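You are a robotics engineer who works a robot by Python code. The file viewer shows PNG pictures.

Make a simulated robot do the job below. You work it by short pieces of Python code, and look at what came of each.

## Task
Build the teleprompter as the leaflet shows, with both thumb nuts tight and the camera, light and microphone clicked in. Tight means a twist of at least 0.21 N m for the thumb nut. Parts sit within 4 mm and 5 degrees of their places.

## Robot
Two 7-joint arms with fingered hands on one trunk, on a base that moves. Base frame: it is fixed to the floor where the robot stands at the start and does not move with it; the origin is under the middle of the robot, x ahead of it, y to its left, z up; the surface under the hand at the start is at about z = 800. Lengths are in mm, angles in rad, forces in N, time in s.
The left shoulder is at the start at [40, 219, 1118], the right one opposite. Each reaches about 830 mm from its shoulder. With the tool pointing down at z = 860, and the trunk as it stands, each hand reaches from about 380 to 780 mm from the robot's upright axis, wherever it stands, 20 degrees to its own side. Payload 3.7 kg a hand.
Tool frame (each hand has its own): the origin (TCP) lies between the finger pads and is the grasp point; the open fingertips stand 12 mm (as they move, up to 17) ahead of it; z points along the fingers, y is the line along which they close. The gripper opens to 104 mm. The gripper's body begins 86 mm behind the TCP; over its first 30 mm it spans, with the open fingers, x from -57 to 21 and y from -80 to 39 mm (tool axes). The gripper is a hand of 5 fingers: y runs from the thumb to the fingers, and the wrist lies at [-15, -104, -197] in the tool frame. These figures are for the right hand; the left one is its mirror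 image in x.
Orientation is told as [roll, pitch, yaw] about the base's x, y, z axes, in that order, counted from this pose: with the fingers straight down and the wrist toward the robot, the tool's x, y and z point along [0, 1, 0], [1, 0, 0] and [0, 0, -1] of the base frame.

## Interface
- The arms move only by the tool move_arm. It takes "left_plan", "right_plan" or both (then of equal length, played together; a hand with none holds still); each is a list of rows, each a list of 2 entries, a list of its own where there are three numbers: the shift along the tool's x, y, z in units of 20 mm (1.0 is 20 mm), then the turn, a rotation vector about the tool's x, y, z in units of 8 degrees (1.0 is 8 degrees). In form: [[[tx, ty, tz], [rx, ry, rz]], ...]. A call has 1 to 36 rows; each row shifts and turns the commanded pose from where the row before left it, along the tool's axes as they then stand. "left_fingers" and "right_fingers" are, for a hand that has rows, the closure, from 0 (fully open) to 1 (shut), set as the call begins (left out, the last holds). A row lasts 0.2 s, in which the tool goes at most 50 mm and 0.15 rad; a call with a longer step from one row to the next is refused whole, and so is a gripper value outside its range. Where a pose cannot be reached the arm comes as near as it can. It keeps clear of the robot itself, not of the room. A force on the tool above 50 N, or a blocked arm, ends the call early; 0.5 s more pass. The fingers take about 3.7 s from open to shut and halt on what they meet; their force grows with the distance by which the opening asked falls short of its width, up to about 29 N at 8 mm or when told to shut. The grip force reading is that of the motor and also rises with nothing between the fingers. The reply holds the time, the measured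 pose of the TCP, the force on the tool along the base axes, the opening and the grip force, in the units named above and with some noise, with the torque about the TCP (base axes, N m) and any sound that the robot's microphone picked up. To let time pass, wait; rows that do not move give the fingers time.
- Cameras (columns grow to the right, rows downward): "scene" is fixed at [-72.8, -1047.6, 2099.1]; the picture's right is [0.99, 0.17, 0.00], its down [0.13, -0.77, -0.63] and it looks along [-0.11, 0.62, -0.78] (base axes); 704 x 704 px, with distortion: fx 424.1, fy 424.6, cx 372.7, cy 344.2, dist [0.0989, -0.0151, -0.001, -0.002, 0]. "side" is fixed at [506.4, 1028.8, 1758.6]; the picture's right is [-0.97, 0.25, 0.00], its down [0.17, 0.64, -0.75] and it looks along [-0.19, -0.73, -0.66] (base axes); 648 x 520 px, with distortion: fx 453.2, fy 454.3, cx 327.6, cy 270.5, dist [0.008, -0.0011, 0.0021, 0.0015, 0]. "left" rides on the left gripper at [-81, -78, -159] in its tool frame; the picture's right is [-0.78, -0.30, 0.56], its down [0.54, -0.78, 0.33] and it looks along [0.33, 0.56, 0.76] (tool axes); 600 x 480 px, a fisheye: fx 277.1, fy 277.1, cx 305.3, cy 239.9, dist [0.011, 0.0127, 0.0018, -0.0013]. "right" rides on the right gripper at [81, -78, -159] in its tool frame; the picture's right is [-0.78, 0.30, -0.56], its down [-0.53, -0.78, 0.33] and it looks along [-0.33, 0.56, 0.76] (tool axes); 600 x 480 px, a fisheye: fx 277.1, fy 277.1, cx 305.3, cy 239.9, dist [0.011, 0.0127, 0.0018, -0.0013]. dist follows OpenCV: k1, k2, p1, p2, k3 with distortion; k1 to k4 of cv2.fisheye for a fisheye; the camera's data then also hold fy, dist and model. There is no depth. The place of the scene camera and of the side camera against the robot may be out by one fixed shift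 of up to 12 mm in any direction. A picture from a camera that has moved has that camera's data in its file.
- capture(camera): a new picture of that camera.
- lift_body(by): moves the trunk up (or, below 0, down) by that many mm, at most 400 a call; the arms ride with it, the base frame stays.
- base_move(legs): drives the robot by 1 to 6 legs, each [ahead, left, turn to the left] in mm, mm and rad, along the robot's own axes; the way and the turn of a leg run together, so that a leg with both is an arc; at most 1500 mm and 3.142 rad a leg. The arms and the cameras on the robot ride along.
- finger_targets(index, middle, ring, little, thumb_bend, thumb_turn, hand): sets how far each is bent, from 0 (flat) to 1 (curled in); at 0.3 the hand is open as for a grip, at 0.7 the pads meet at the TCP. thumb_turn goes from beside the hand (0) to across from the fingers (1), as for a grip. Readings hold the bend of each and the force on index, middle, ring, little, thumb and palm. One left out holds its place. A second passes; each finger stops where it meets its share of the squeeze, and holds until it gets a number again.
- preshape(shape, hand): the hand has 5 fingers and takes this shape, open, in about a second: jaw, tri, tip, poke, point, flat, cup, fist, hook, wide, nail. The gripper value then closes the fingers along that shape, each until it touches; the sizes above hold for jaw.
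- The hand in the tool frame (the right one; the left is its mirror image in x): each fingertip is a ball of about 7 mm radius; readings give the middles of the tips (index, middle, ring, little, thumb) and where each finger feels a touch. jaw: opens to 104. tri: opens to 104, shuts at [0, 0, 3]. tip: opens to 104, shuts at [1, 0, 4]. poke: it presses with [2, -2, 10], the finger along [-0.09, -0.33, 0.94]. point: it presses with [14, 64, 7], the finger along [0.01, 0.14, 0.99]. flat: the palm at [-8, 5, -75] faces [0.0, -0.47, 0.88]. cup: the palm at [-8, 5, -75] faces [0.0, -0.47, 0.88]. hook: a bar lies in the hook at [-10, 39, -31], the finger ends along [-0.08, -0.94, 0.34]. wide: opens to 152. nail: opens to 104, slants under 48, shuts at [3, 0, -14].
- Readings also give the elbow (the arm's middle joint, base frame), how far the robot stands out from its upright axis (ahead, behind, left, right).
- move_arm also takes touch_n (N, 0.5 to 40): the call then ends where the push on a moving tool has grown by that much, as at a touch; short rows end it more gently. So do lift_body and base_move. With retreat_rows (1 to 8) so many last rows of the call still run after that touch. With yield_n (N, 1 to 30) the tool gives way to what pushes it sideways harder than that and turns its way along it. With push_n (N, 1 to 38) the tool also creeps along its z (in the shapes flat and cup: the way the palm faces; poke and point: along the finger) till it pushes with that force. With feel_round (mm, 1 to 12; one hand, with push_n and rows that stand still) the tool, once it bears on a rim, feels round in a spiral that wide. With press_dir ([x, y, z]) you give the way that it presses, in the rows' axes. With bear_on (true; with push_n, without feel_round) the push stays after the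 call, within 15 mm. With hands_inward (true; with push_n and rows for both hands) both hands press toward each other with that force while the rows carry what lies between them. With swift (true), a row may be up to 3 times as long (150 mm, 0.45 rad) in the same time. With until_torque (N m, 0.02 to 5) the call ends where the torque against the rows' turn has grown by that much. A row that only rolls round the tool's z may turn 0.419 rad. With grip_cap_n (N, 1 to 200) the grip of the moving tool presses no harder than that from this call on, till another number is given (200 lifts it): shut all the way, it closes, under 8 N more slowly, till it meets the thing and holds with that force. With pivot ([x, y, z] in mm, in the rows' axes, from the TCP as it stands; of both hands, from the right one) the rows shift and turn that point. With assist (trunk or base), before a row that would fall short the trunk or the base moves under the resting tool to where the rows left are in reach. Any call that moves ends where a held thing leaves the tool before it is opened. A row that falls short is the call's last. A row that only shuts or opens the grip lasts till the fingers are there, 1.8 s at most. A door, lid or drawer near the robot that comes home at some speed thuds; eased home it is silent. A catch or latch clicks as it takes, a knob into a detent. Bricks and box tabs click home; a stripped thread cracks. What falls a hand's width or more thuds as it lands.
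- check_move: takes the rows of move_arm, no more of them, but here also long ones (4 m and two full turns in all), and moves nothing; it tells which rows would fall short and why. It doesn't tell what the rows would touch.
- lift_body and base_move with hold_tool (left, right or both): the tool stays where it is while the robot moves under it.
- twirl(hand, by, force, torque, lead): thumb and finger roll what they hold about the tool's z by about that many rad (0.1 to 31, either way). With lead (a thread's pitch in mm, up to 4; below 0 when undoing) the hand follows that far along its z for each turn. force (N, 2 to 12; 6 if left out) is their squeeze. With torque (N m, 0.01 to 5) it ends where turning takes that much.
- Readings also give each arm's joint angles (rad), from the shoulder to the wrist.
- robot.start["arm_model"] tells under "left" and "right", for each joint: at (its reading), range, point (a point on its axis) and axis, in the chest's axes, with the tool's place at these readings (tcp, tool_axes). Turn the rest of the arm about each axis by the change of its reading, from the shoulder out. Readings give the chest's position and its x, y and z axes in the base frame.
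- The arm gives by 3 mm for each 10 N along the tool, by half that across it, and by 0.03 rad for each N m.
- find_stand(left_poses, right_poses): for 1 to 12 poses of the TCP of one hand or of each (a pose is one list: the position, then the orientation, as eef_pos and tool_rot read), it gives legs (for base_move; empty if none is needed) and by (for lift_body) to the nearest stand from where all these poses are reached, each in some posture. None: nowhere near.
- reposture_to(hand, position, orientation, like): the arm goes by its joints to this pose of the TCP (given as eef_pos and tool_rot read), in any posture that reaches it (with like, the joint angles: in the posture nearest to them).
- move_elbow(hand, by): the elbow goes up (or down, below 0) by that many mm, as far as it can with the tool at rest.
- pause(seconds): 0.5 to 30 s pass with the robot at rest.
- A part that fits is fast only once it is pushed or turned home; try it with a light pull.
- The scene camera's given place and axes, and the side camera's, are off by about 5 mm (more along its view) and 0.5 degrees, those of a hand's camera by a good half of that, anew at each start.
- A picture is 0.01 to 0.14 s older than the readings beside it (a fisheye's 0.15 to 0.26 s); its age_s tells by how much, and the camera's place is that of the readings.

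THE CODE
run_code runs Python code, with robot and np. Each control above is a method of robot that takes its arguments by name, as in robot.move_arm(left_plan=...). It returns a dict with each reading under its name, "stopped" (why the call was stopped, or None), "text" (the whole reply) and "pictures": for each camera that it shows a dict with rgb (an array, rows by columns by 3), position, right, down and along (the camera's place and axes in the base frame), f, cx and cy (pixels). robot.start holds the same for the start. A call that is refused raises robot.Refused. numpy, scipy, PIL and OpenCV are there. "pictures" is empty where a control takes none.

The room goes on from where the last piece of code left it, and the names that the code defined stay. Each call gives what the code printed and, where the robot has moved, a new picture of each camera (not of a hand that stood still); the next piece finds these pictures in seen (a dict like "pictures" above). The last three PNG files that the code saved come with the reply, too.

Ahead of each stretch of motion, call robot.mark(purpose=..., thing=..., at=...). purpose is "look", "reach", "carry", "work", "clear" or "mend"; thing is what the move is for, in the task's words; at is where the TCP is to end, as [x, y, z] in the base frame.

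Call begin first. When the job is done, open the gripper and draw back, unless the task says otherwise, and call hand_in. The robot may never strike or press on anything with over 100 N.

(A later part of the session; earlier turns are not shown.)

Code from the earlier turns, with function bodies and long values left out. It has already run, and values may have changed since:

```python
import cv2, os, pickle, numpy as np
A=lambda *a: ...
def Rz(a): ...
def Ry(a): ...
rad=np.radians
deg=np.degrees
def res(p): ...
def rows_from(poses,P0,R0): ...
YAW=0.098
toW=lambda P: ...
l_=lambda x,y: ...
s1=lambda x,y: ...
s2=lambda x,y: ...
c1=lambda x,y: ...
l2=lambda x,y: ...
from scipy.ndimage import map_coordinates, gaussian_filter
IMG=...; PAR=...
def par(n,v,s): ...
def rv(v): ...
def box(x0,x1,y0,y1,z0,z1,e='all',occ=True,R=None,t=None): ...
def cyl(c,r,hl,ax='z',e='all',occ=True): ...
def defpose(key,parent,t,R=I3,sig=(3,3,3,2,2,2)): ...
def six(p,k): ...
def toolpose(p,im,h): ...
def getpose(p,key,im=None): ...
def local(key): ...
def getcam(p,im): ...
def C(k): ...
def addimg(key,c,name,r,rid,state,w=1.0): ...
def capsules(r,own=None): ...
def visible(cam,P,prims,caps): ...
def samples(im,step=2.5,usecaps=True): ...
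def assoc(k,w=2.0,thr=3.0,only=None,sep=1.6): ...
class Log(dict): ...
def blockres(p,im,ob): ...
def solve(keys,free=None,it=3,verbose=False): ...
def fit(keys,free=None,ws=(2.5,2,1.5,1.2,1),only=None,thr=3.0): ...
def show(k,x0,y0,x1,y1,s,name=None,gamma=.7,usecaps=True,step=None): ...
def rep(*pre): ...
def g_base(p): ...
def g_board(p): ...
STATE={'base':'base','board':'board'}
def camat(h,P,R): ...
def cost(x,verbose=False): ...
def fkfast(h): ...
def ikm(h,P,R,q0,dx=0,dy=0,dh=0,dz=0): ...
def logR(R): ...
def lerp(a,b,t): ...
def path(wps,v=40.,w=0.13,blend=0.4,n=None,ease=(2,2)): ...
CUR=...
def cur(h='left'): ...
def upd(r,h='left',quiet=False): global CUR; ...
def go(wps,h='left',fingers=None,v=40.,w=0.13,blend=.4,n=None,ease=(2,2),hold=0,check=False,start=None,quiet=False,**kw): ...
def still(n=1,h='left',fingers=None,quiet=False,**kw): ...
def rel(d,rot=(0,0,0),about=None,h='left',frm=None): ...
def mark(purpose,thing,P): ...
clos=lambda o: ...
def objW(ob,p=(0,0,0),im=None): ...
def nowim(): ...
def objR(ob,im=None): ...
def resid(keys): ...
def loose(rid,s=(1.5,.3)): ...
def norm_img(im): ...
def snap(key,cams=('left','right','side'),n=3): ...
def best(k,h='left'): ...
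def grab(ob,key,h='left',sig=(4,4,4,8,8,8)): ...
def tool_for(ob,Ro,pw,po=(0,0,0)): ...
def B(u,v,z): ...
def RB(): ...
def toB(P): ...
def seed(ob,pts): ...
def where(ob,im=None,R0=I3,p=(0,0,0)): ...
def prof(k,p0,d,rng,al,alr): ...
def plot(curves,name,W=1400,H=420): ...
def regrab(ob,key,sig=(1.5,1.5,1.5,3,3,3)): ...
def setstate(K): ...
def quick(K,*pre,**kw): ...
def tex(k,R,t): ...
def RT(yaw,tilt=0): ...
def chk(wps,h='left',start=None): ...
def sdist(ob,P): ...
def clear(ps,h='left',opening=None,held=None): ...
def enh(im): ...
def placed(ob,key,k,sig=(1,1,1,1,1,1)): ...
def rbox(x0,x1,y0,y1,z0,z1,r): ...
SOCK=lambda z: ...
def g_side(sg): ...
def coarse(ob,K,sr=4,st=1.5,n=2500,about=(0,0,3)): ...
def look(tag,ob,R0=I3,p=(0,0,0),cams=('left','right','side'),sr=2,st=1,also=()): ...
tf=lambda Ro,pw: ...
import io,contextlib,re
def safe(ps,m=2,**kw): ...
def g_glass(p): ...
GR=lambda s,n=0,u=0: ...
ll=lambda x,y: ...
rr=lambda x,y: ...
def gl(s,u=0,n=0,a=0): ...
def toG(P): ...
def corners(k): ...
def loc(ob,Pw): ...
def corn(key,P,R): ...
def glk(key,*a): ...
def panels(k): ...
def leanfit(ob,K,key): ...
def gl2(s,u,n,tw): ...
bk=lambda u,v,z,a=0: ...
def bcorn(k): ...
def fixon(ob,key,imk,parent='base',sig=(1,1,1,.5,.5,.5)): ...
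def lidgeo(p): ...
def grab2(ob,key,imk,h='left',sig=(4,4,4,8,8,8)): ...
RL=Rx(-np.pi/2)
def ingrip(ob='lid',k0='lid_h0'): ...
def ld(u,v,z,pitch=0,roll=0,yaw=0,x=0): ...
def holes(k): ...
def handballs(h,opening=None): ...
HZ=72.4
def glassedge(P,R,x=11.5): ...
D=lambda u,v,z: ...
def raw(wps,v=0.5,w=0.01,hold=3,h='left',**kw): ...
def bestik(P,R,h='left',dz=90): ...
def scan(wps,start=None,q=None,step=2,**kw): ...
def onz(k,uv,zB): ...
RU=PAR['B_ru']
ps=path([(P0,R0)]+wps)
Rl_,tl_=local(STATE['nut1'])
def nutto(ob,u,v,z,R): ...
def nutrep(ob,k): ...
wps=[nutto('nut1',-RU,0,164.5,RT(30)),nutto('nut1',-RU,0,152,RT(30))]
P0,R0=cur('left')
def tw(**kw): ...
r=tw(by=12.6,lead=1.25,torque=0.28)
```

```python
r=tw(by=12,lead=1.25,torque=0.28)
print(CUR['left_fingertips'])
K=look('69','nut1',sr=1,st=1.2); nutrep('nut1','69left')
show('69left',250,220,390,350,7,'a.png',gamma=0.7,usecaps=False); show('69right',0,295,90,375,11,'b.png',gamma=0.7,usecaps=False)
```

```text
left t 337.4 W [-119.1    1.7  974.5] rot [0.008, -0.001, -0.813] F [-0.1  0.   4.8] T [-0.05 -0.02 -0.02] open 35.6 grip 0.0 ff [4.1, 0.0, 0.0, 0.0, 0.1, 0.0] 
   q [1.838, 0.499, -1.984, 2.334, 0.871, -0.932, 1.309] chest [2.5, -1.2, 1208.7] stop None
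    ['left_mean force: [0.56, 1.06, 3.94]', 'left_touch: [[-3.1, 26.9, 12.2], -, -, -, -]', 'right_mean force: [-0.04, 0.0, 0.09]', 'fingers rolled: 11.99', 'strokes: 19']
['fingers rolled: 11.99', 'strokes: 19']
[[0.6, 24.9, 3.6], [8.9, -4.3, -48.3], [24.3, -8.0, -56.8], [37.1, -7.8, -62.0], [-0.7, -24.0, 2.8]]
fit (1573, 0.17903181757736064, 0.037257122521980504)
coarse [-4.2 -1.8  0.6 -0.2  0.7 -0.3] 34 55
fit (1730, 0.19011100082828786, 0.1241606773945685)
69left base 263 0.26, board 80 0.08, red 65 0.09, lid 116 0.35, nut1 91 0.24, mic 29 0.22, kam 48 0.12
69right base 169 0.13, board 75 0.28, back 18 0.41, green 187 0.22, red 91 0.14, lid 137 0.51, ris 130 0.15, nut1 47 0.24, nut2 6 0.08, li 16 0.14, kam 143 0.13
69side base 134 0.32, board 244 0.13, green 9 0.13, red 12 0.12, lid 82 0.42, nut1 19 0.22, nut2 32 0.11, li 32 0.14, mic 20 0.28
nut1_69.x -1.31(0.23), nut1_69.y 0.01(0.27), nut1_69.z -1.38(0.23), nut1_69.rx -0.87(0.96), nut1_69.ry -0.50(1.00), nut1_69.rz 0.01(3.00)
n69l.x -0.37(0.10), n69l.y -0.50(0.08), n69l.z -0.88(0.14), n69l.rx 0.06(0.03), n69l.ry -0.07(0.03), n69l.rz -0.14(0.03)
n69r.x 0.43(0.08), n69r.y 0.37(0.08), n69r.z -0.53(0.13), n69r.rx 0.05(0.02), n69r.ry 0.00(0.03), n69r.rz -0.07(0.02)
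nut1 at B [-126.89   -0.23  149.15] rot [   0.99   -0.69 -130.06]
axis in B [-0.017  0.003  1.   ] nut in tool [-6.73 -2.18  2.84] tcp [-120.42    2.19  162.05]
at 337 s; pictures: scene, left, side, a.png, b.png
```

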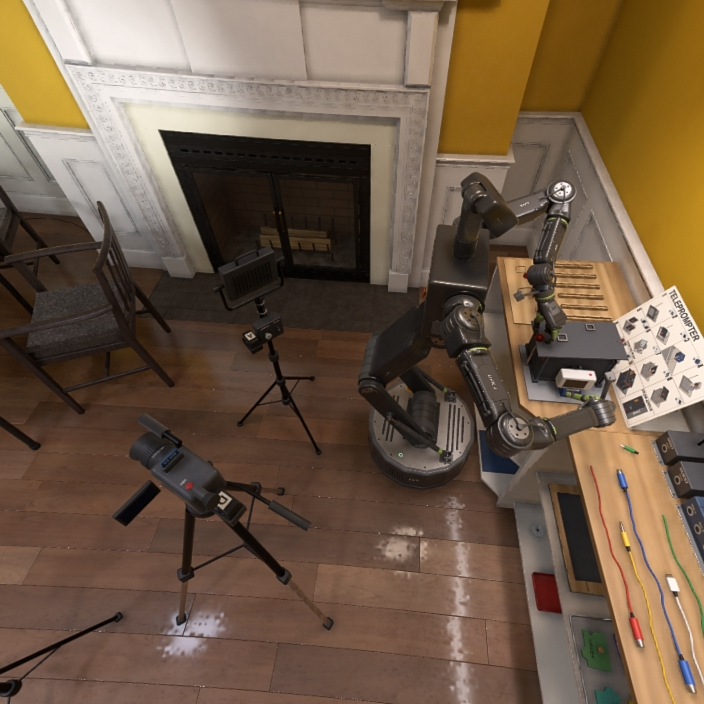

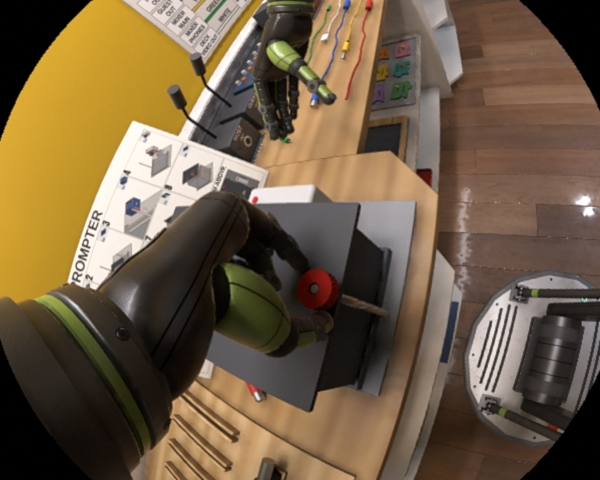

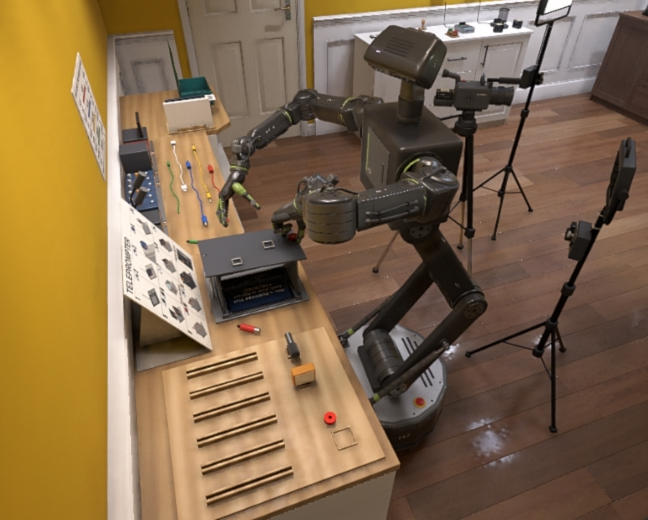

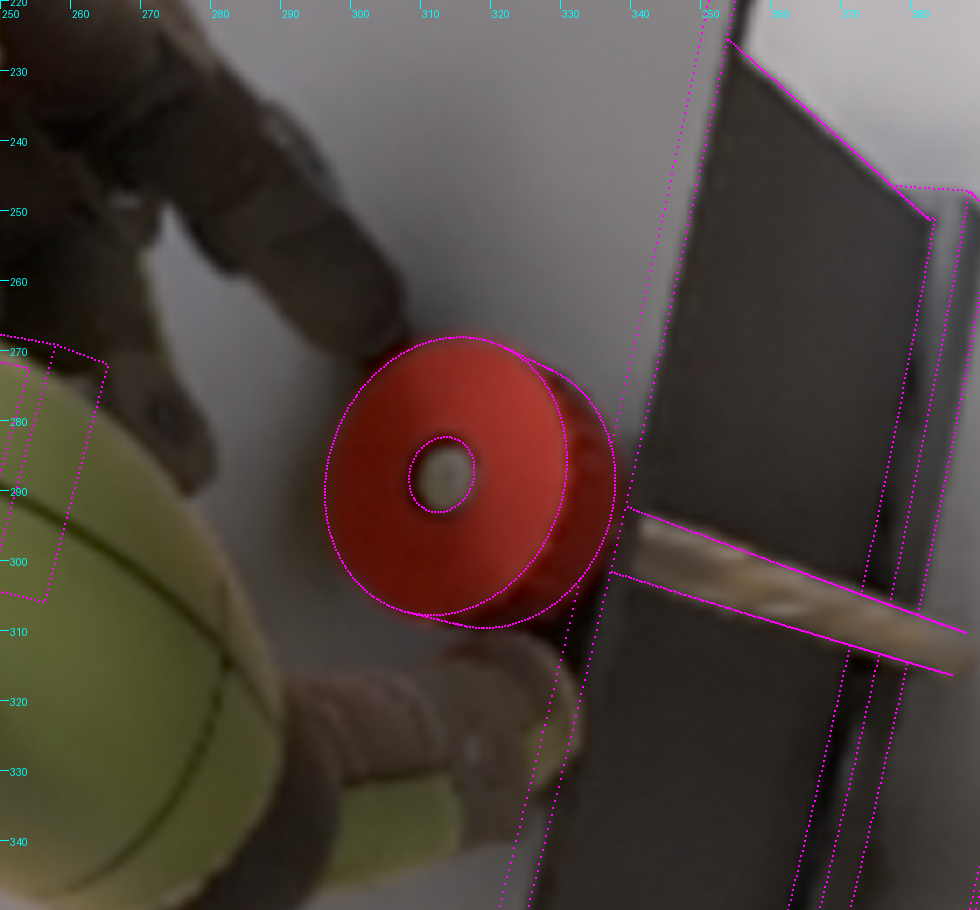

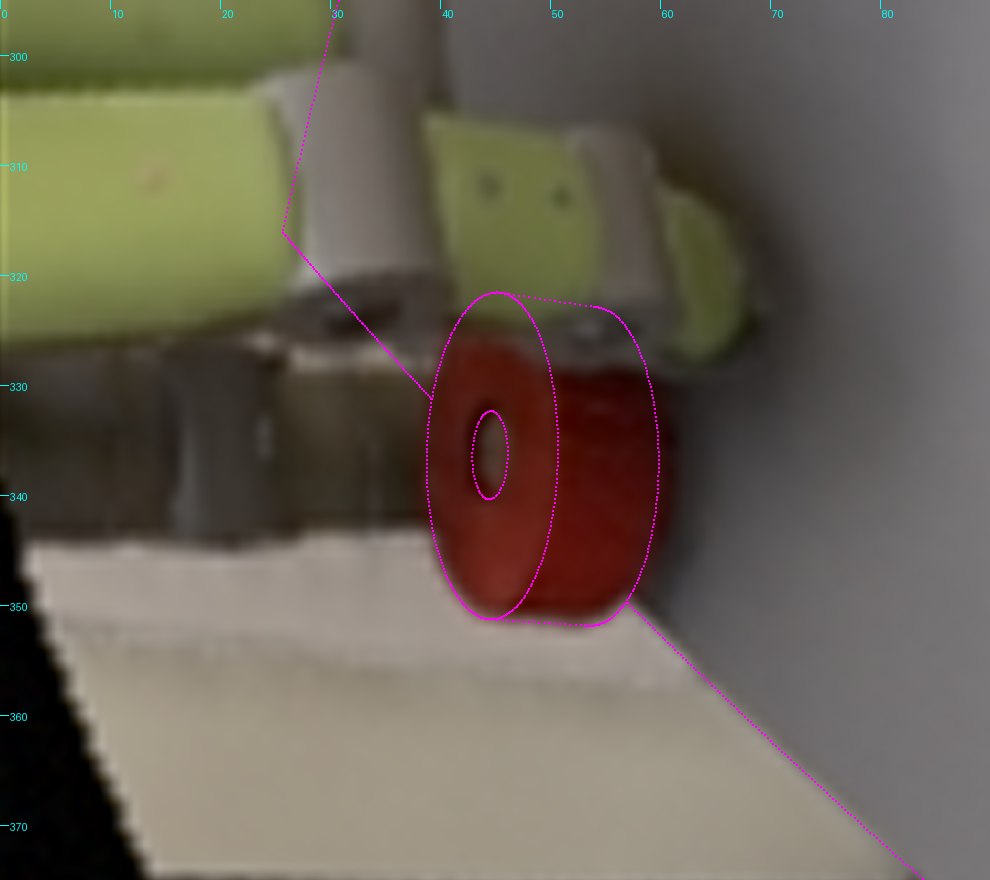

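```python
print(r['text'])
K=snap('70',('left','right','side','scene'),n=5); regrab('lid','lid12',(2,2,1,1,1,1)); setstate(K)
fit(K[:3],free=lambda k:k.startswith(('n70l.','n70r.')),only=['base','board','ris','kam','li','mic','nut2'],ws=(2.5,1.5,1))
coarse('lid',K[:3],0.7,1.5,about=(0,0,147))
leanfit('red',K,'red10'); leanfit('green',K,'green10')
quick(K[:3],'lid12','red10','green10','nut1_69',ws=(2.5,2,1.5,1,1)); where('lid','70left',RL,(0,3,HZ)); holes('70left'); panels('70left'); where('nut1','70left')
show('70left',180,150,460,440,3.5,'a.png',gamma=0.6); show('70right',0,70,300,400,3,'b.png',gamma=0.55)
```

```text
t: 337.4
left_eef_pos: [343.5, -2.3, 974.5]
left_tool_rot: [0.008, -0.001, -0.813]
left_contact_force: [-0.1, 0.0, 4.8]
left_mean force: [0.56, 1.06, 3.94]
left_ft_torque: [-0.05, -0.03, -0.02]
left_opening: 35.6
left_grip_force: 0.0
left_shape: tip
left_bend: [0.56, 0.94, 0.96, 0.97, 0.58, 1.0]
left_finger forces: [4.1, 0.0, 0.0, 0.0, 0.1, 0.0]
left_fingertips: [[0.6, 24.9, 3.6], [8.9, -4.3, -48.3], [24.3, -8.0, -56.8], [37.1, -7.8, -62.0], [-0.7, -24.0, 2.8]]
left_touch: [[-3.1, 26.9, 12.2], -, -, -, -]
left_joint angles: [1.838, 0.499, -1.984, 2.334, 0.871, -0.932, 1.309]
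left_elbow: [318.5, 353.6, 1275.3]
right_eef_pos: [468.8, -206.9, 935.5]
right_tool_rot: [0.763, 0.321, 0.098]
right_contact_force: [0.5, 0.2, 0.4]
right_mean force: [-0.04, 0.0, 0.09]
right_ft_torque: [-0.01, -0.01, -0.01]
right_opening: 103.6
right_grip_force: 0.1
right_shape: jaw
right_bend: [0.3, 0.3, 0.3, 0.3, 0.3, 0.97]
right_finger forces: [0.0, 0.1, 0.1, 0.1, 0.0, 0.1]
right_fingertips: [[6.8, 57.6, 3.2], [-10.7, 58.1, 4.2], [-28.2, 59.3, 0.0], [-43.7, 56.8, -19.6], [0.1, -59.5, 2.6]]
right_joint angles: [1.176, 1.159, -1.433, 1.744, -1.306, 0.744, -2.515]
right_elbow: [175.2, -499.8, 1158.2]
trunk travel left (down, up): [-446.0, 26.0]
robot x, y, heading: [0.2, 1.5, 0.003]
stands out: [552.0, 310.0, 424.0, 570.0]
chest position: [2.5, -1.2, 1208.7]
chest axes: [[1.0, 0.0, -0.0017], [0.0, 1.0, 0.0009], [0.0017, -0.0009, 1.0]]
fingers rolled: 11.99
strokes: 19
fit (958, 0.16003426338077006, 0.01633167043179841)
coarse [-1.1  2.3  4.2  0.  -2.2  1. ] 233 311
red [np.float64(1.11), np.float64(1.06), np.float64(0.98), np.float64(0.9), np.float64(0.85), np.float64(0.79), np.float64(0.73), np.float64(0.68)] 0.0
green [np.float64(0.5), np.float64(0.48), np.float64(0.43), np.float64(0.42), np.float64(0.44), np.float64(0.45), np.float64(0.44), np.float64(0.43)] 0.0
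fit (2217, 0.15555121647069703, 0.05084934435795535)
70left base 256 0.26, board 80 0.06, red 62 0.11, lid 157 0.18, nut1 89 0.19, mic 28 0.18, kam 49 0.16
70right base 160 0.12, board 74 0.27, back 37 0.34, green 195 0.09, red 92 0.12, lid 410 0.19, ris 129 0.16, nut1 47 0.23, nut2 6 0.07, li 16 0.15, kam 143 0.12
70side base 117 0.29, board 244 0.13, green 9 0.02, red 18 0.12, glass 2 0.51, lid 138 0.16, nut1 22 0.30, nut2 32 0.11, li 32 0.14, mic 20 0.27
lid12.x -1.48(0.14), lid12.y -2.22(0.11), lid12.z 1.39(0.14), lid12.rx -0.02(0.07), lid12.ry -0.97(0.06), lid12.rz -1.04(0.07)
red10.x 0.12(0.22), red10.y -0.46(0.22), red10.z -0.04(0.28), red10.rx 0.08(0.16), red10.ry 0.32(0.18), red10.rz -0.05(0.13)
green10.x 0.04(0.25), green10.y -0.09(0.35), green10.z -0.01(0.28), green10.rx 0.03(0.14), green10.ry 0.07(0.15), green10.rz 0.01(0.13)
nut1_69.x -1.39(0.23), nut1_69.y -0.17(0.25), nut1_69.z -1.50(0.22), nut1_69.rx -0.55(0.91), nut1_69.ry -0.52(0.98), nut1_69.rz 0.00(3.00)
n70l.x -0.05(0.11), n70l.y -0.56(0.10), n70l.z -0.71(0.14), n70l.rx 0.06(0.03), n70l.ry 0.00(0.04), n70l.rz -0.13(0.03)
n70r.x 0.41(0.08), n70r.y 0.43(0.09), n70r.z -0.56(0.15), n70r.rx 0.05(0.02), n70r.ry 0.00(0.03), n70r.rz -0.07(0.02)
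lid at B [ -0.52  -0.   149.84] rot [ 0.1  -3.09  0.01]
holes (underside) far [126.4   0.  156.7] near [-127.4   -0.   143. ]
green [array([109.1,  89.2,   0.1]), array([109. , -72.4,  -0.2]), array([108.7,  88.9, 144.3]), array([108.6, -72.6, 144.1])]
red [array([-109.1,   89.5,    0.3]), array([-108.8,  -72. ,   -0.4]), array([-107.9,   88.9,  144.6]), array([-107.6,  -72.6,  143.9])]
nut1 at B [-126.76   -0.24  149.45] rot [   0.81   -0.25 -130.04]
at 337 s; pictures: a.png, b.png
```

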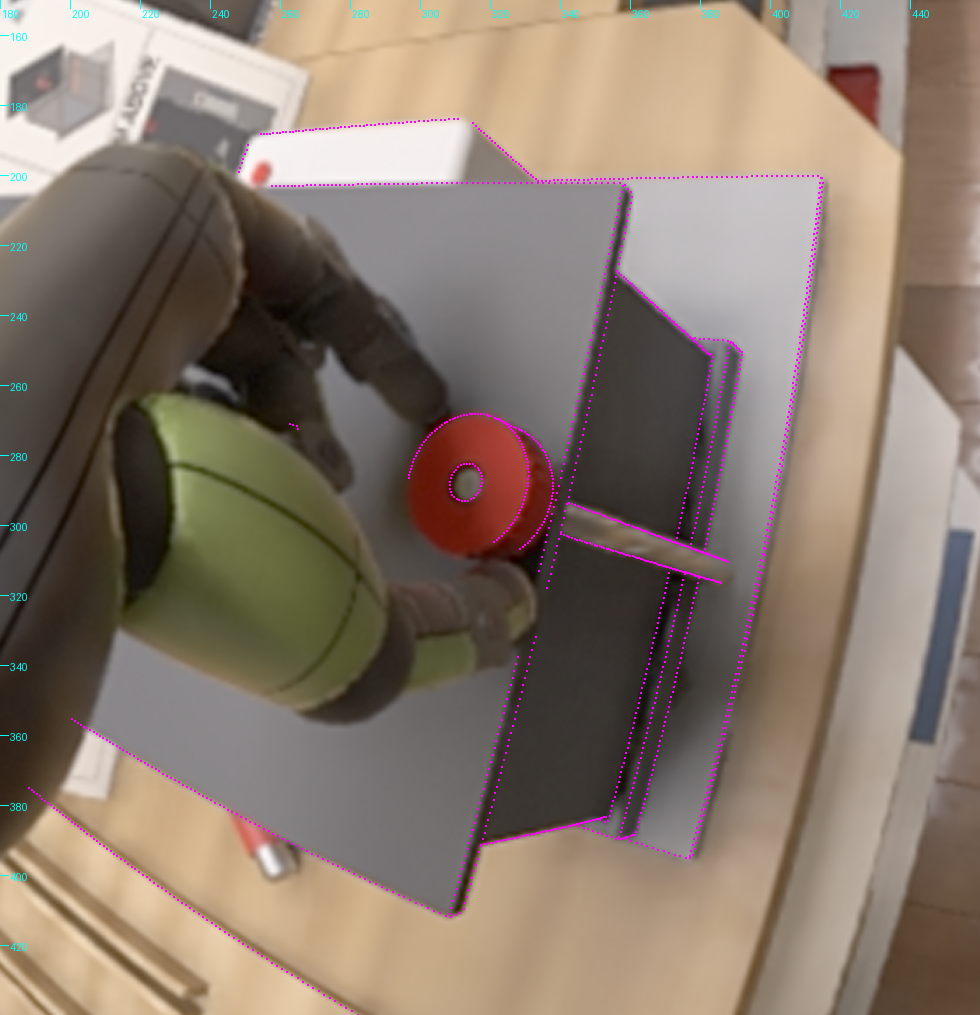

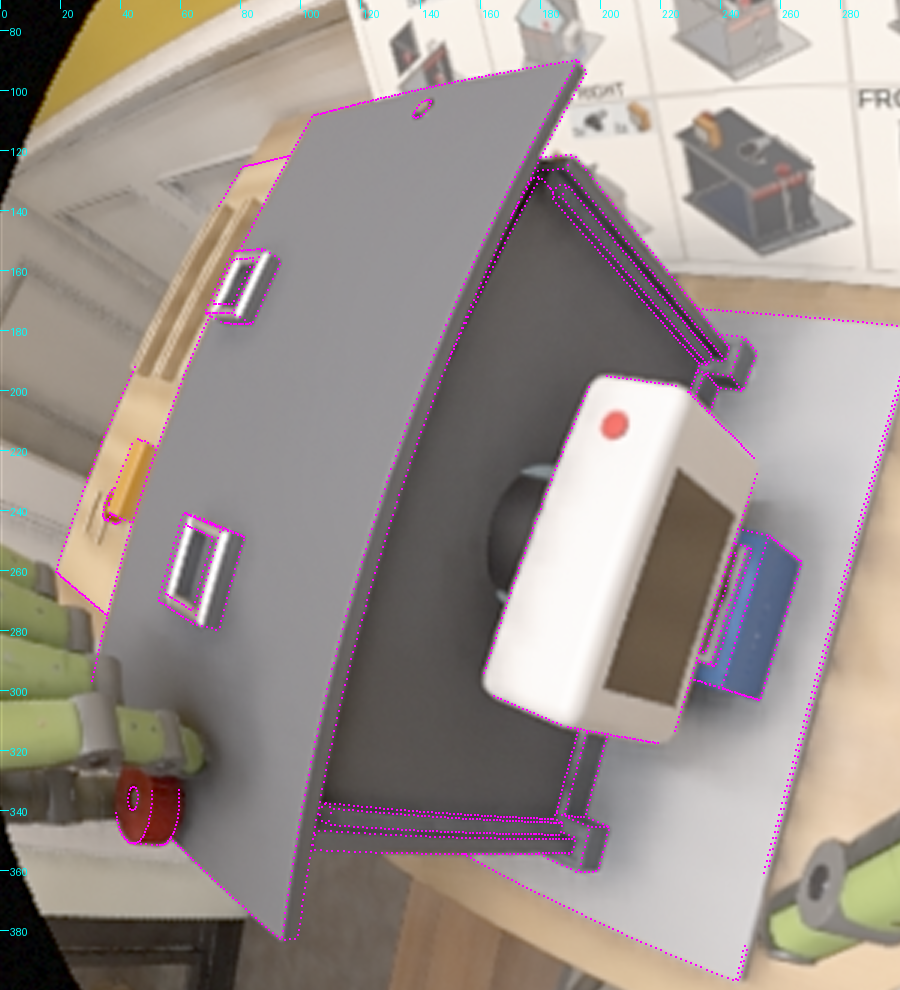

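```python
fixon('nut1','nut13','70left',sig=(.3,.3,2,.3,.3,.01))
mark('mend','thumb nut',B(-RU,0,163.7))
Pb,Rb_=best('70left'); y0=deg(CUR['left_tool_rot'][2]-YAW); print(y0)
r=go([(Pb+A(0,0,1.2),Rb_),(B(-RU+0.2,-0.2,162.9),RT(y0))],v=2.5,ease=(1,1),start=(Pb-A(0,0,0.8),Rb_))
r=still(1,fingers=1.0,grip_cap_n=22); print(CUR['left_fingertips'],CUR['left_mean force'])
K=snap('71'); quick(K,'lid12','nut13',ws=(2.5,2,1.5,1,1)); holes('71left'); print(toB(best('71left')[0]))
```

```text
-52.19645513641799
left t 338.7 W [-126.6   -0.6  974.6] rot [-0.002, 0.0, -0.815] F [ 1.4 -0.4  0.5] T [ 0.02 -0.01 -0.01] open 31.8 grip 0.0 ff [0.0, 0.1, 0.0, 0.0, 0.0, 0.1] 
   q [1.833, 0.494, -1.972, 2.347, 0.869, -0.944, 1.33] chest [3.0, -1.4, 1207.9] stop None
    ["left joints allow a turn about the tool's z of: [0.524, -1.745]"]
left t 340.0 W [-125.4   -0.2  974.6] rot [-0.001, -0.002, -0.809] F [ 1.8  3.  -0.1] T [ 0.01 -0.04  0.07] open 23.2 grip 21.7 ff [17.7, 0.0, 0.0, 0.1, 19.8, 0.0] 
   q [1.831, 0.496, -1.972, 2.347, 0.867, -0.946, 1.332] chest [2.0, -1.1, 1207.8] stop None
    ['left_mean force: [0.35, 0.94, -0.09]', 'left_touch: [[-4.1, 13.1, 4.1], -, -, -, [-0.5, -14.4, 3.5]]', 'right_mean force: [-0.19, -0.04, -0.29]', "left joints allow a turn about the tool's z of: [0.524, -1.745]"]
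[[-4.5, 17.4, 4.2], [9.2, -4.6, -54.5], [24.8, -7.1, -61.6], [35.1, -6.9, -67.3], [-0.7, -18.3, 3.1]] [0.35, 0.94, -0.09]
fit (2105, 0.1514083025590191, 0.010631678868138615)
71left base 247 0.24, board 73 0.05, red 61 0.12, lid 153 0.19, nut1 52 0.20, mic 29 0.19, kam 47 0.13
71right base 159 0.13, board 75 0.19, back 38 0.22, green 200 0.08, red 91 0.13, lid 413 0.19, ris 131 0.19, nut1 13 0.13, nut2 6 0.14, li 16 0.16, kam 144 0.14
71side base 118 0.29, board 244 0.13, green 9 0.14, red 19 0.17, glass 3 0.44, lid 137 0.16, nut1 20 0.34, nut2 32 0.11, li 32 0.14, mic 20 0.28
lid12.x -1.57(0.13), lid12.y -2.32(0.11), lid12.z 1.50(0.13), lid12.rx -0.02(0.07), lid12.ry -0.97(0.05), lid12.rz -1.04(0.06)
nut13.x 0.00(0.14), nut13.y -0.17(0.15), nut13.z 0.13(0.22), nut13.rx 0.03(0.29), nut13.ry -0.03(0.29), nut13.rz 0.00(0.01)
n71l.x 0.57(0.11), n71l.y -0.06(0.09), n71l.z 0.13(0.15), n71l.rx 0.01(0.03), n71l.ry 0.04(0.04), n71l.rz -0.10(0.03)
n71r.x 0.10(0.08), n71r.y 0.25(0.08), n71r.z -0.65(0.14), n71r.rx 0.01(0.02), n71r.ry -0.02(0.03), n71r.rz 0.07(0.02)
holes (underside) far [126.3  -0.1 156.8] near [-127.5   -0.1  143.1]
[-125.768    0.628  163.39 ]
at 340 s; pictures: scene, left, side
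```

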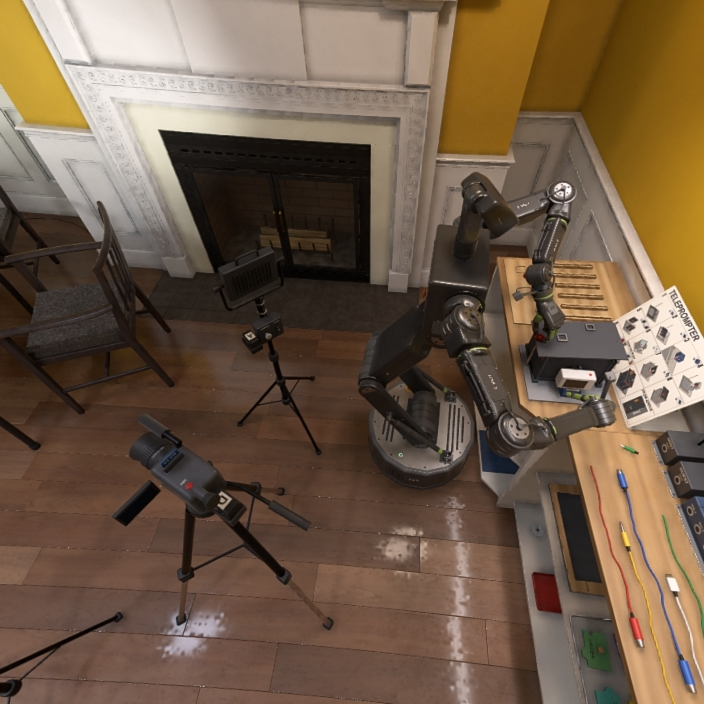

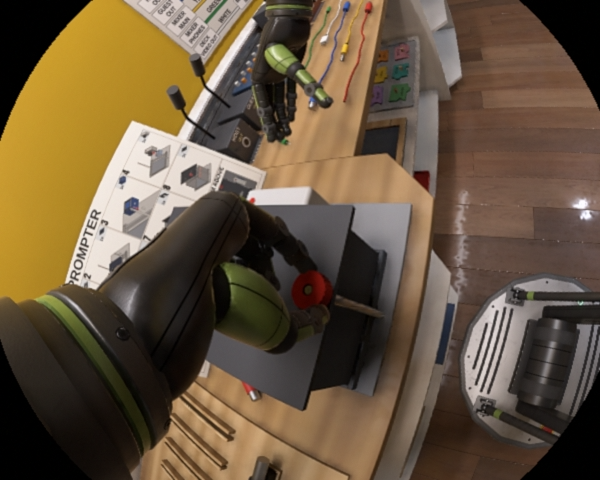

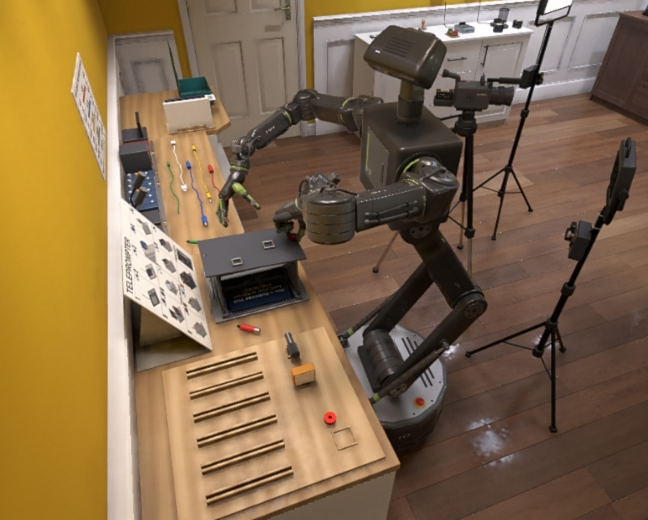

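```python
def turn(ang,c,start,pitch=1.75,w=0.1,hold=3,centre=0.5,**kw):
    Pb,Rb_=start; n=max(2,int(np.ceil(abs(ang)/w))); ps=[]
    for i in range(1,n+1):
        t=i/n; Q=Rz(ang*t); d=Pb-c; d=A(d[0]*(1-centre*t),d[1]*(1-centre*t),d[2])
        ps.append((c+Q@d+A(0,0,pitch*ang*t/2/np.pi),Q@Rb_))
    r=robot.move_arm(left_plan=rows_from(ps,Pb,Rb_)+[[[0,0,0],[0,0,0]]]*hold,**kw); upd(r,'left'); print(CUR['left_fingertips'][0],CUR['left_fingertips'][4]); return r
def lidlook(tag,nuts=('nut1',),cams=('left','right','side')):
    K=snap(tag,cams); key='lid_'+tag; res=[]
    fit(K,free=lambda k:k.startswith(('n%sl.'%tag,'n%sr.'%tag)),only=['base','board','ris','kam','li','mic'],ws=(2.5,1.5,1))
    def setl(a):
        Q=Ry(rad(a)); c=A(112*np.sign(a),0,144.3); defpose(key,'base',c+Q@(A(0,-HZ,144.3+PAR['lid_t']/2)-c),Q@RL,(1,1,1,.5,.5,.5)); STATE['lid']=key; setstate(K)
    im=IMG[tag+'right']; g=np.sqrt(np.maximum(im['g'],0))*16; gx=gaussian_filter(g,(1.2,1.2,0),order=(0,1,0)); gy=gaussian_filter(g,(1.2,1.2,0),order=(1,0,0))
    for a in np.arange(-3.5,1.6,.25):
        setl(a); S_,s,eid,q,t=samples(im,step=3); sel=np.array([S_[e][0]=='lid' and S_[e][6] for e in eid])
        i=np.clip(np.round(q[sel]).astype(int),0,[g.shape[1]-1,g.shape[0]-1]); m=np.linalg.norm(-gx[i[:,1],i[:,0]]*t[sel,1:2]+gy[i[:,1],i[:,0]]*t[sel,0:1],axis=1); res.append(((m/(m+15)).mean(),a))
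    setl(max(res)[1])
    for n_ in nuts: regrab(n_,n_+'_'+tag,(.3,.3,2,.3,.3,.01))
    setstate(K)
    b=io.StringIO()
    with contextlib.redirect_stdout(b): quick(K,key,*[n_+'_'+tag for n_ in nuts],ws=(2.5,2,1.5,1,1))
    print('\n'.join(b.getvalue().split('\n')[:3]))
    where('lid',K[0],RL,(0,3,HZ)); holes(K[0])
    for n_ in nuts: print(n_,toB(objW(n_)).round(2))
    print('tcp',toB(best(K[0])[0]).round(2)); return K
CN=B(-RU+0.2,-0.2,0)
r=turn(rad(25),CN,best('71left'))
K=lidlook('72')
```

```text
left t 342.1 W [-128.    -3.   976.3] rot [-0.005, -0.002, -0.381] F [-1.1 -4.9 -0.3] T [-0.01 -0.03 -0.06] open 22.1 grip 16.4 ff [11.4, 0.0, 0.0, 0.0, 9.7, 0.0] 
   q [1.78, 0.349, -1.899, 2.372, 0.857, -1.342, 1.805] chest [2.4, -2.5, 1207.6] stop None
    ['left_mean force: [-0.24, -2.83, 0.03]', 'left_touch: [[1.1, 13.0, 3.7], -, -, -, [-1.7, -13.1, 3.1]]', 'right_mean force: [-0.06, 0.0, 0.11]', "left joints allow a turn about the tool's z of: [0.873, -1.396]"]
[-0.4, 17.2, 4.2] [-3.3, -18.1, 2.8]
fit (1003, 0.1939128243396851, 0.031180874610370852)
fit (2230, 0.16801490675430014, 0.06378606990360601)
72left base 260 0.27, board 57 0.21, red 59 0.12, lid 205 0.18, ris 9 0.26, nut1 36 0.25, nut2 8 0.17, li 40 0.15, mic 51 0.13, kam 62 0.15
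72right base 169 0.13, board 78 0.22, back 25 0.33, green 197 0.08, red 91 0.13, lid 407 0.17, ris 128 0.24, nut1 30 0.15, nut2 6 0.15, li 16 0.17, kam 143 0.15
lid at B [ -0.62  -0.09 148.87] rot [ 0.09 -2.5  -0.06]
holes (underside) far [126.3  -0.2 154.4] near [-127.6    0.1  143.3]
nut1 [-126.73   -0.27  149.82]
tcp [-127.45   -0.76  163.97]
at 342 s; pictures: scene, left, side
```

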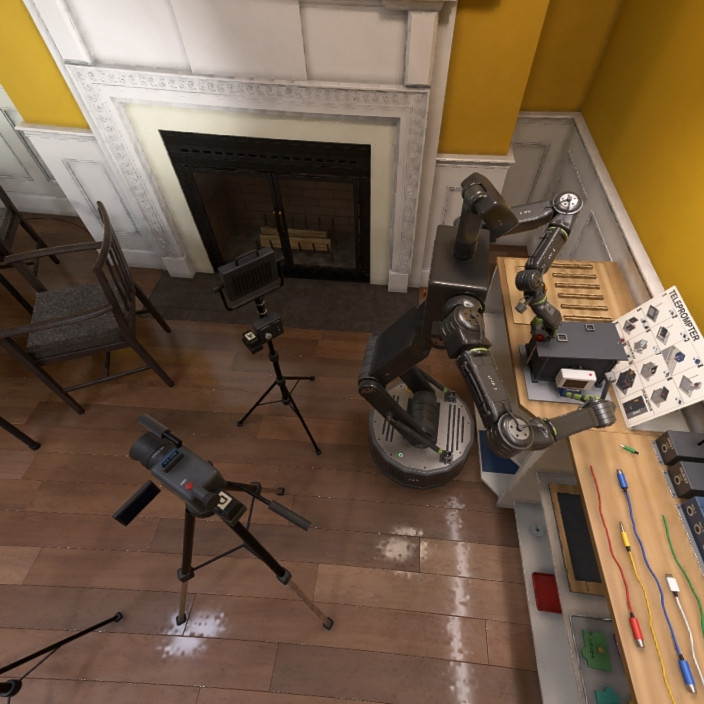

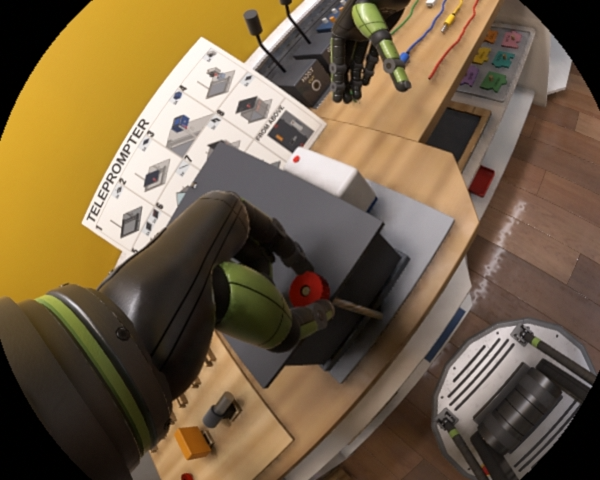

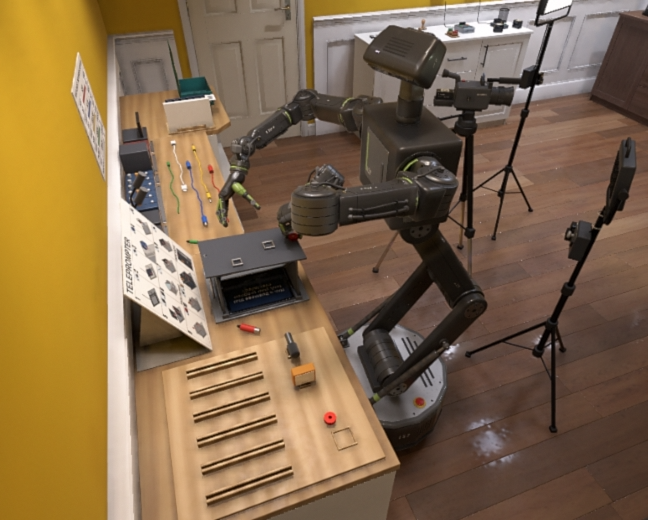

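```python
r=turn(rad(70),CN,best('72left'),w=0.12,centre=0.8)
K=lidlook('73')
show('73right',0,70,300,400,3,'b.png',gamma=0.55)
```

```text
left t 345.0 W [-122.8   -3.5  975.3] rot [-0.016, -0.009, 0.836] F [ 5.4 -7.  -0.8] T [-0.05 -0.03 -0.06] open 19.8 grip 22.1 ff [21.7, 0.0, 0.1, 0.1, 20.5, 0.0] 
   q [1.758, -0.033, -1.827, 2.012, 1.429, -1.878, 2.854] chest [5.1, -3.0, 1208.4] stop None
    ['left_mean force: [5.91, -6.08, -0.06]', 'left_touch: [[1.6, 12.6, 4.2], -, -, -, [0.5, -13.7, 2.4]]', 'right_mean force: [-0.03, 0.29, 0.12]', "left joints allow a turn about the tool's z of: [2.094, -0.175]"]
[-0.4, 17.2, 4.2] [0.1, -18.0, 2.2]
fit (1015, 0.2126392411829087, 0.018414000996053836)
fit (2538, 0.17238837815239738, 0.014486817759911851)
73left base 210 0.30, board 86 0.36, back 30 0.63, red 105 0.49, lid 390 0.16, ris 51 0.30, nut1 41 0.13, kam 139 0.25
73right base 174 0.18, board 81 0.18, back 20 0.37, green 193 0.08, red 94 0.18, lid 436 0.16, ris 131 0.18, nut1 38 0.22, nut2 7 0.17, li 16 0.27, kam 143 0.13
lid at B [ -0.68   0.19 145.91] rot [ 0.12 -0.96  0.02]
holes (underside) far [126.4   0.2 148. ] near [-127.7    0.1  143.8]
nut1 [-126.45   -0.21  149.82]
tcp [-123.97   -2.81  164.03]
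at 345 s; pictures: scene, left, side, b.png
```

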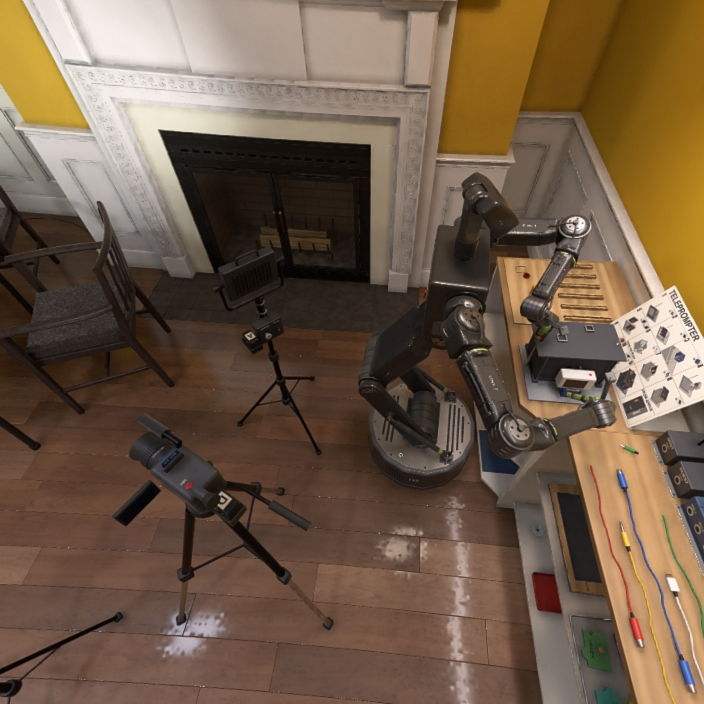

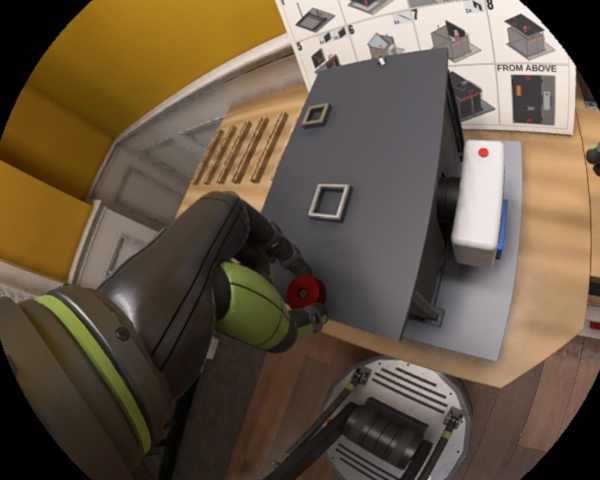

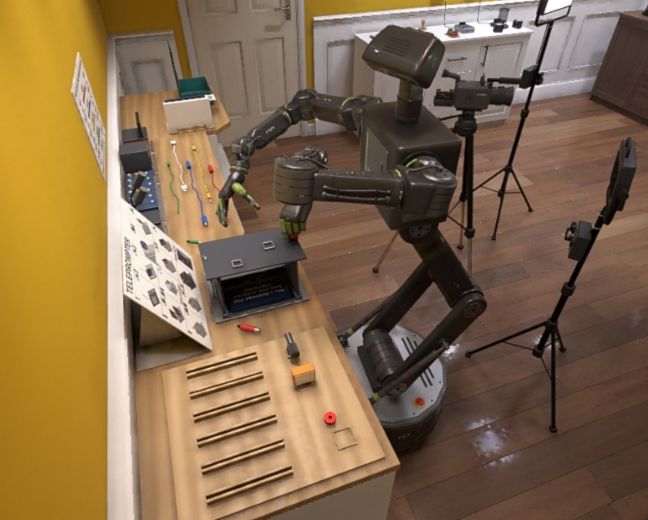

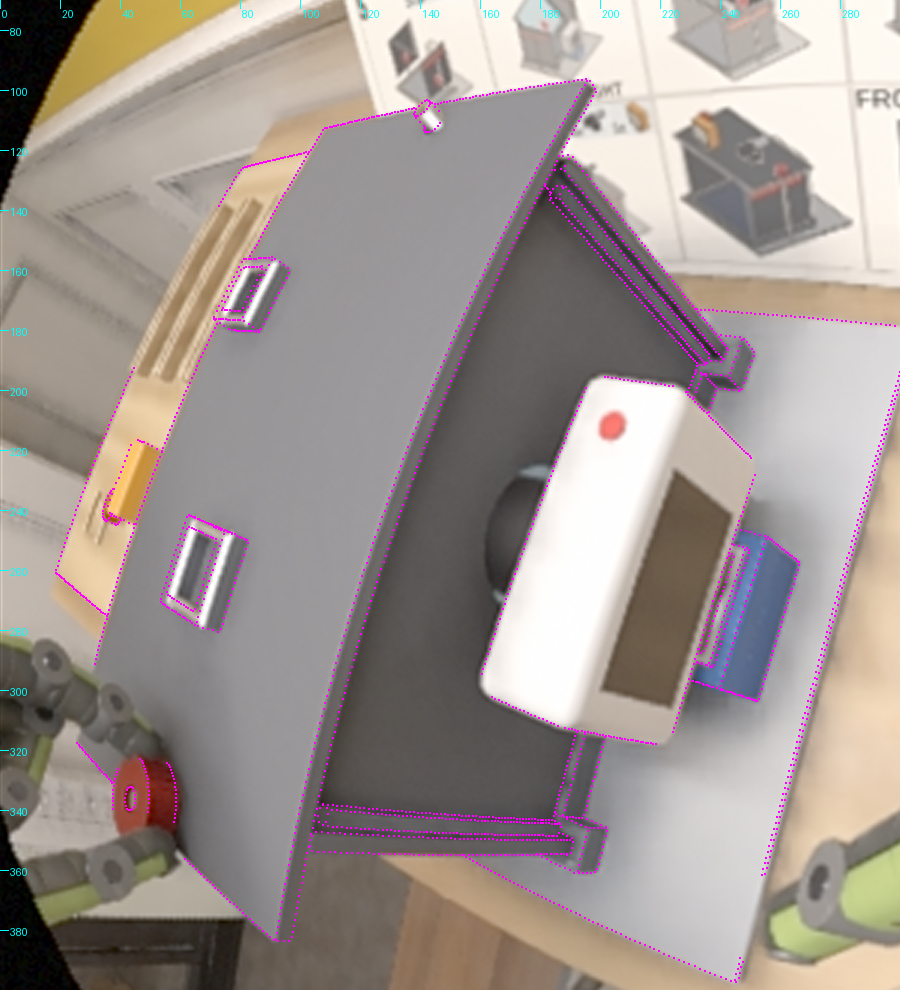

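```python
Pb,Rb_=best('73left')
st_=(Pb-D(0.9,-0.9,0),Rb_)
r=go([(B(-RU+0.3,-0.2,163.8),RT(42))],v=1.5,ease=(1,1),start=st_,fingers=clos(29),grip_cap_n=200)
r=tw(by=-1.05,force=8)
K=lidlook('74')
show('74right',0,70,300,400,3,'b.png',gamma=0.55)
```

```text
left t 347.3 W [-126.3   -0.   975.7] rot [0.007, 0.0, 0.84] F [ 0.5 -0.7 -0.1] T [ 0.    0.   -0.03] open 27.5 grip 0.1 ff [0.0, 0.0, 0.0, 0.0, 0.0, 0.1] 
   q [1.754, -0.028, -1.824, 2.009, 1.449, -1.881, 2.84] chest [1.1, -0.9, 1208.0] stop None
    ["left joints allow a turn about the tool's z of: [2.094, -0.175]"]
left t 356.3 W [-126.3   -0.4  975.6] rot [0.005, 0.003, 0.838] F [ 0.2 -0.  -0.8] T [ 0.03 -0.02  0.03] open 26.7 grip 0.1 ff [0.0, 0.0, 0.1, 0.1, 0.0, 0.0] 
   q [1.754, -0.028, -1.824, 2.009, 1.449, -1.881, 2.84] chest [1.4, -1.1, 1208.0] stop None
    ['left_mean force: [-0.13, 0.59, 0.17]', 'right_mean force: [-0.02, 0.02, -0.12]', 'fingers rolled: -1.065', 'strokes: 3']
['fingers rolled: -1.065', 'strokes: 3']
fit (1032, 0.21577271773991863, 0.017094834165117423)
fit (2534, 0.16997811180221645, 0.01550242115137223)
74left base 229 0.33, board 87 0.32, back 25 0.73, red 36 0.49, lid 378 0.17, ris 36 0.29, nut1 87 0.25, kam 132 0.29
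74right base 173 0.17, board 83 0.25, back 18 0.32, green 191 0.08, red 94 0.15, lid 445 0.14, ris 130 0.19, nut1 65 0.23, nut2 7 0.11, li 18 0.15, kam 143 0.13
lid at B [ -0.65   0.56 144.77] rot [ 0.08 -0.32 -0.03]
holes (underside) far [126.4   0.5 145.5] near [-127.7    0.6  144.1]
nut1 [-126.39   -0.25  150.3 ]
tcp [-128.5     0.98  164.19]
at 356 s; pictures: scene, left, side, b.png
```

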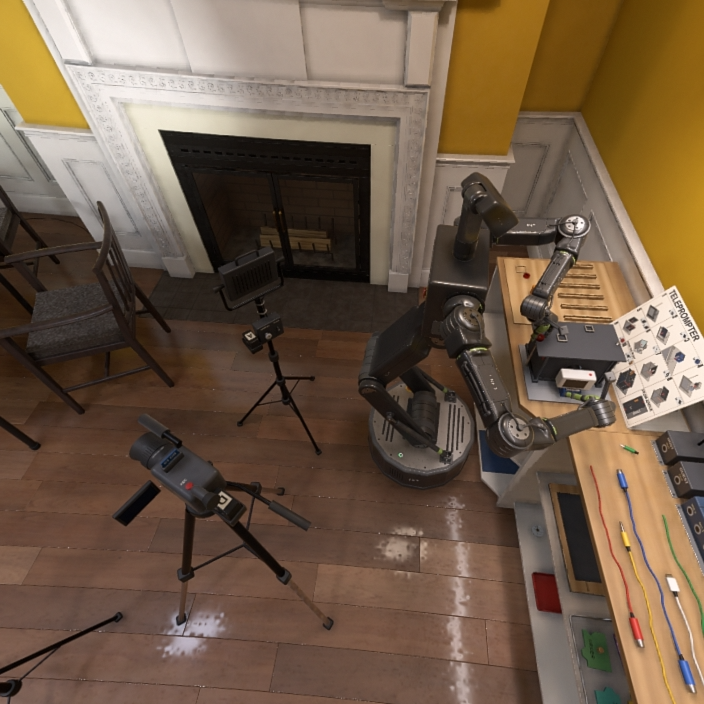

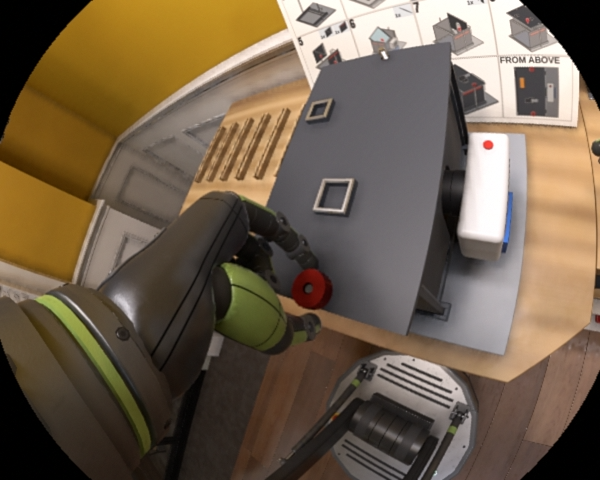

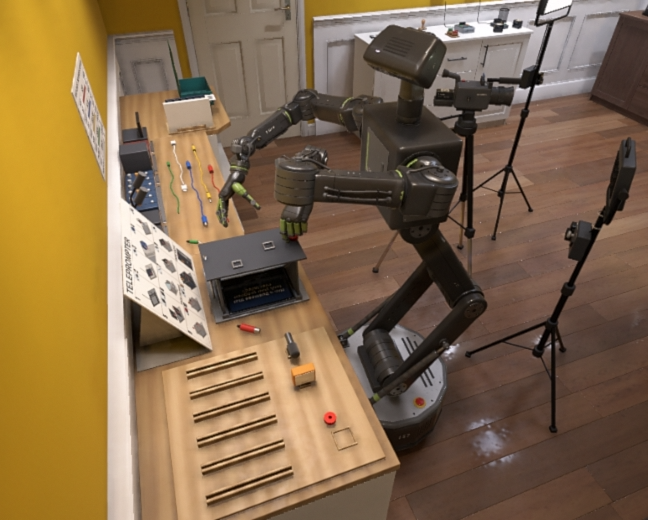

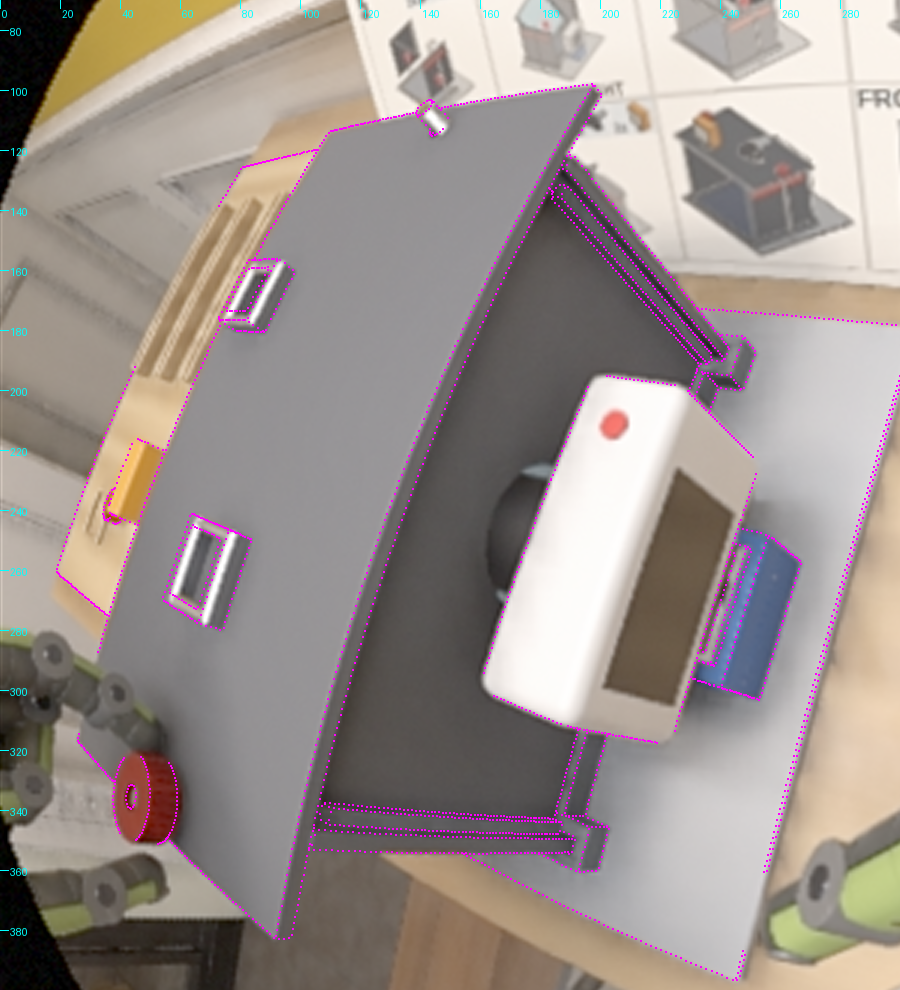

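```python
r=tw(by=-0.6,force=8)
K=lidlook('75')
```

```text
left t 363.6 W [-126.3   -0.4  975.6] rot [0.005, 0.001, 0.838] F [-0.1  0.   0.2] T [-0.01  0.   -0.01] open 24.5 grip 0.1 ff [0.0, 0.1, 0.1, 0.1, 0.0, 0.0] 
   q [1.754, -0.028, -1.824, 2.009, 1.449, -1.881, 2.84] chest [1.4, -1.1, 1208.0] stop None
    ['left_mean force: [-1.34, -0.47, -0.03]', 'right_mean force: [0.1, -0.17, 0.04]', 'fingers rolled: -0.663', 'strokes: 2']
['fingers rolled: -0.663', 'strokes: 2']
fit (1022, 0.2156019016224064, 0.034461056012591876)
fit (2524, 0.17488618721460233, 0.022866281156746274)
75left base 230 0.30, board 87 0.33, back 26 0.78, red 38 0.53, lid 385 0.17, ris 36 0.26, nut1 85 0.19, kam 127 0.30
75right base 173 0.14, board 84 0.26, back 18 0.33, green 191 0.08, red 94 0.14, lid 441 0.17, ris 127 0.22, nut1 65 0.17, nut2 6 0.10, li 18 0.17, kam 143 0.13
lid at B [ -0.67   0.49 144.27] rot [ 0.05  0.   -0.01]
holes (underside) far [126.4   0.5 144.3] near [-127.7    0.5  144.3]
nut1 [-126.46   -0.28  150.43]
tcp [-128.21    1.27  164.05]
at 364 s; pictures: scene, side
```

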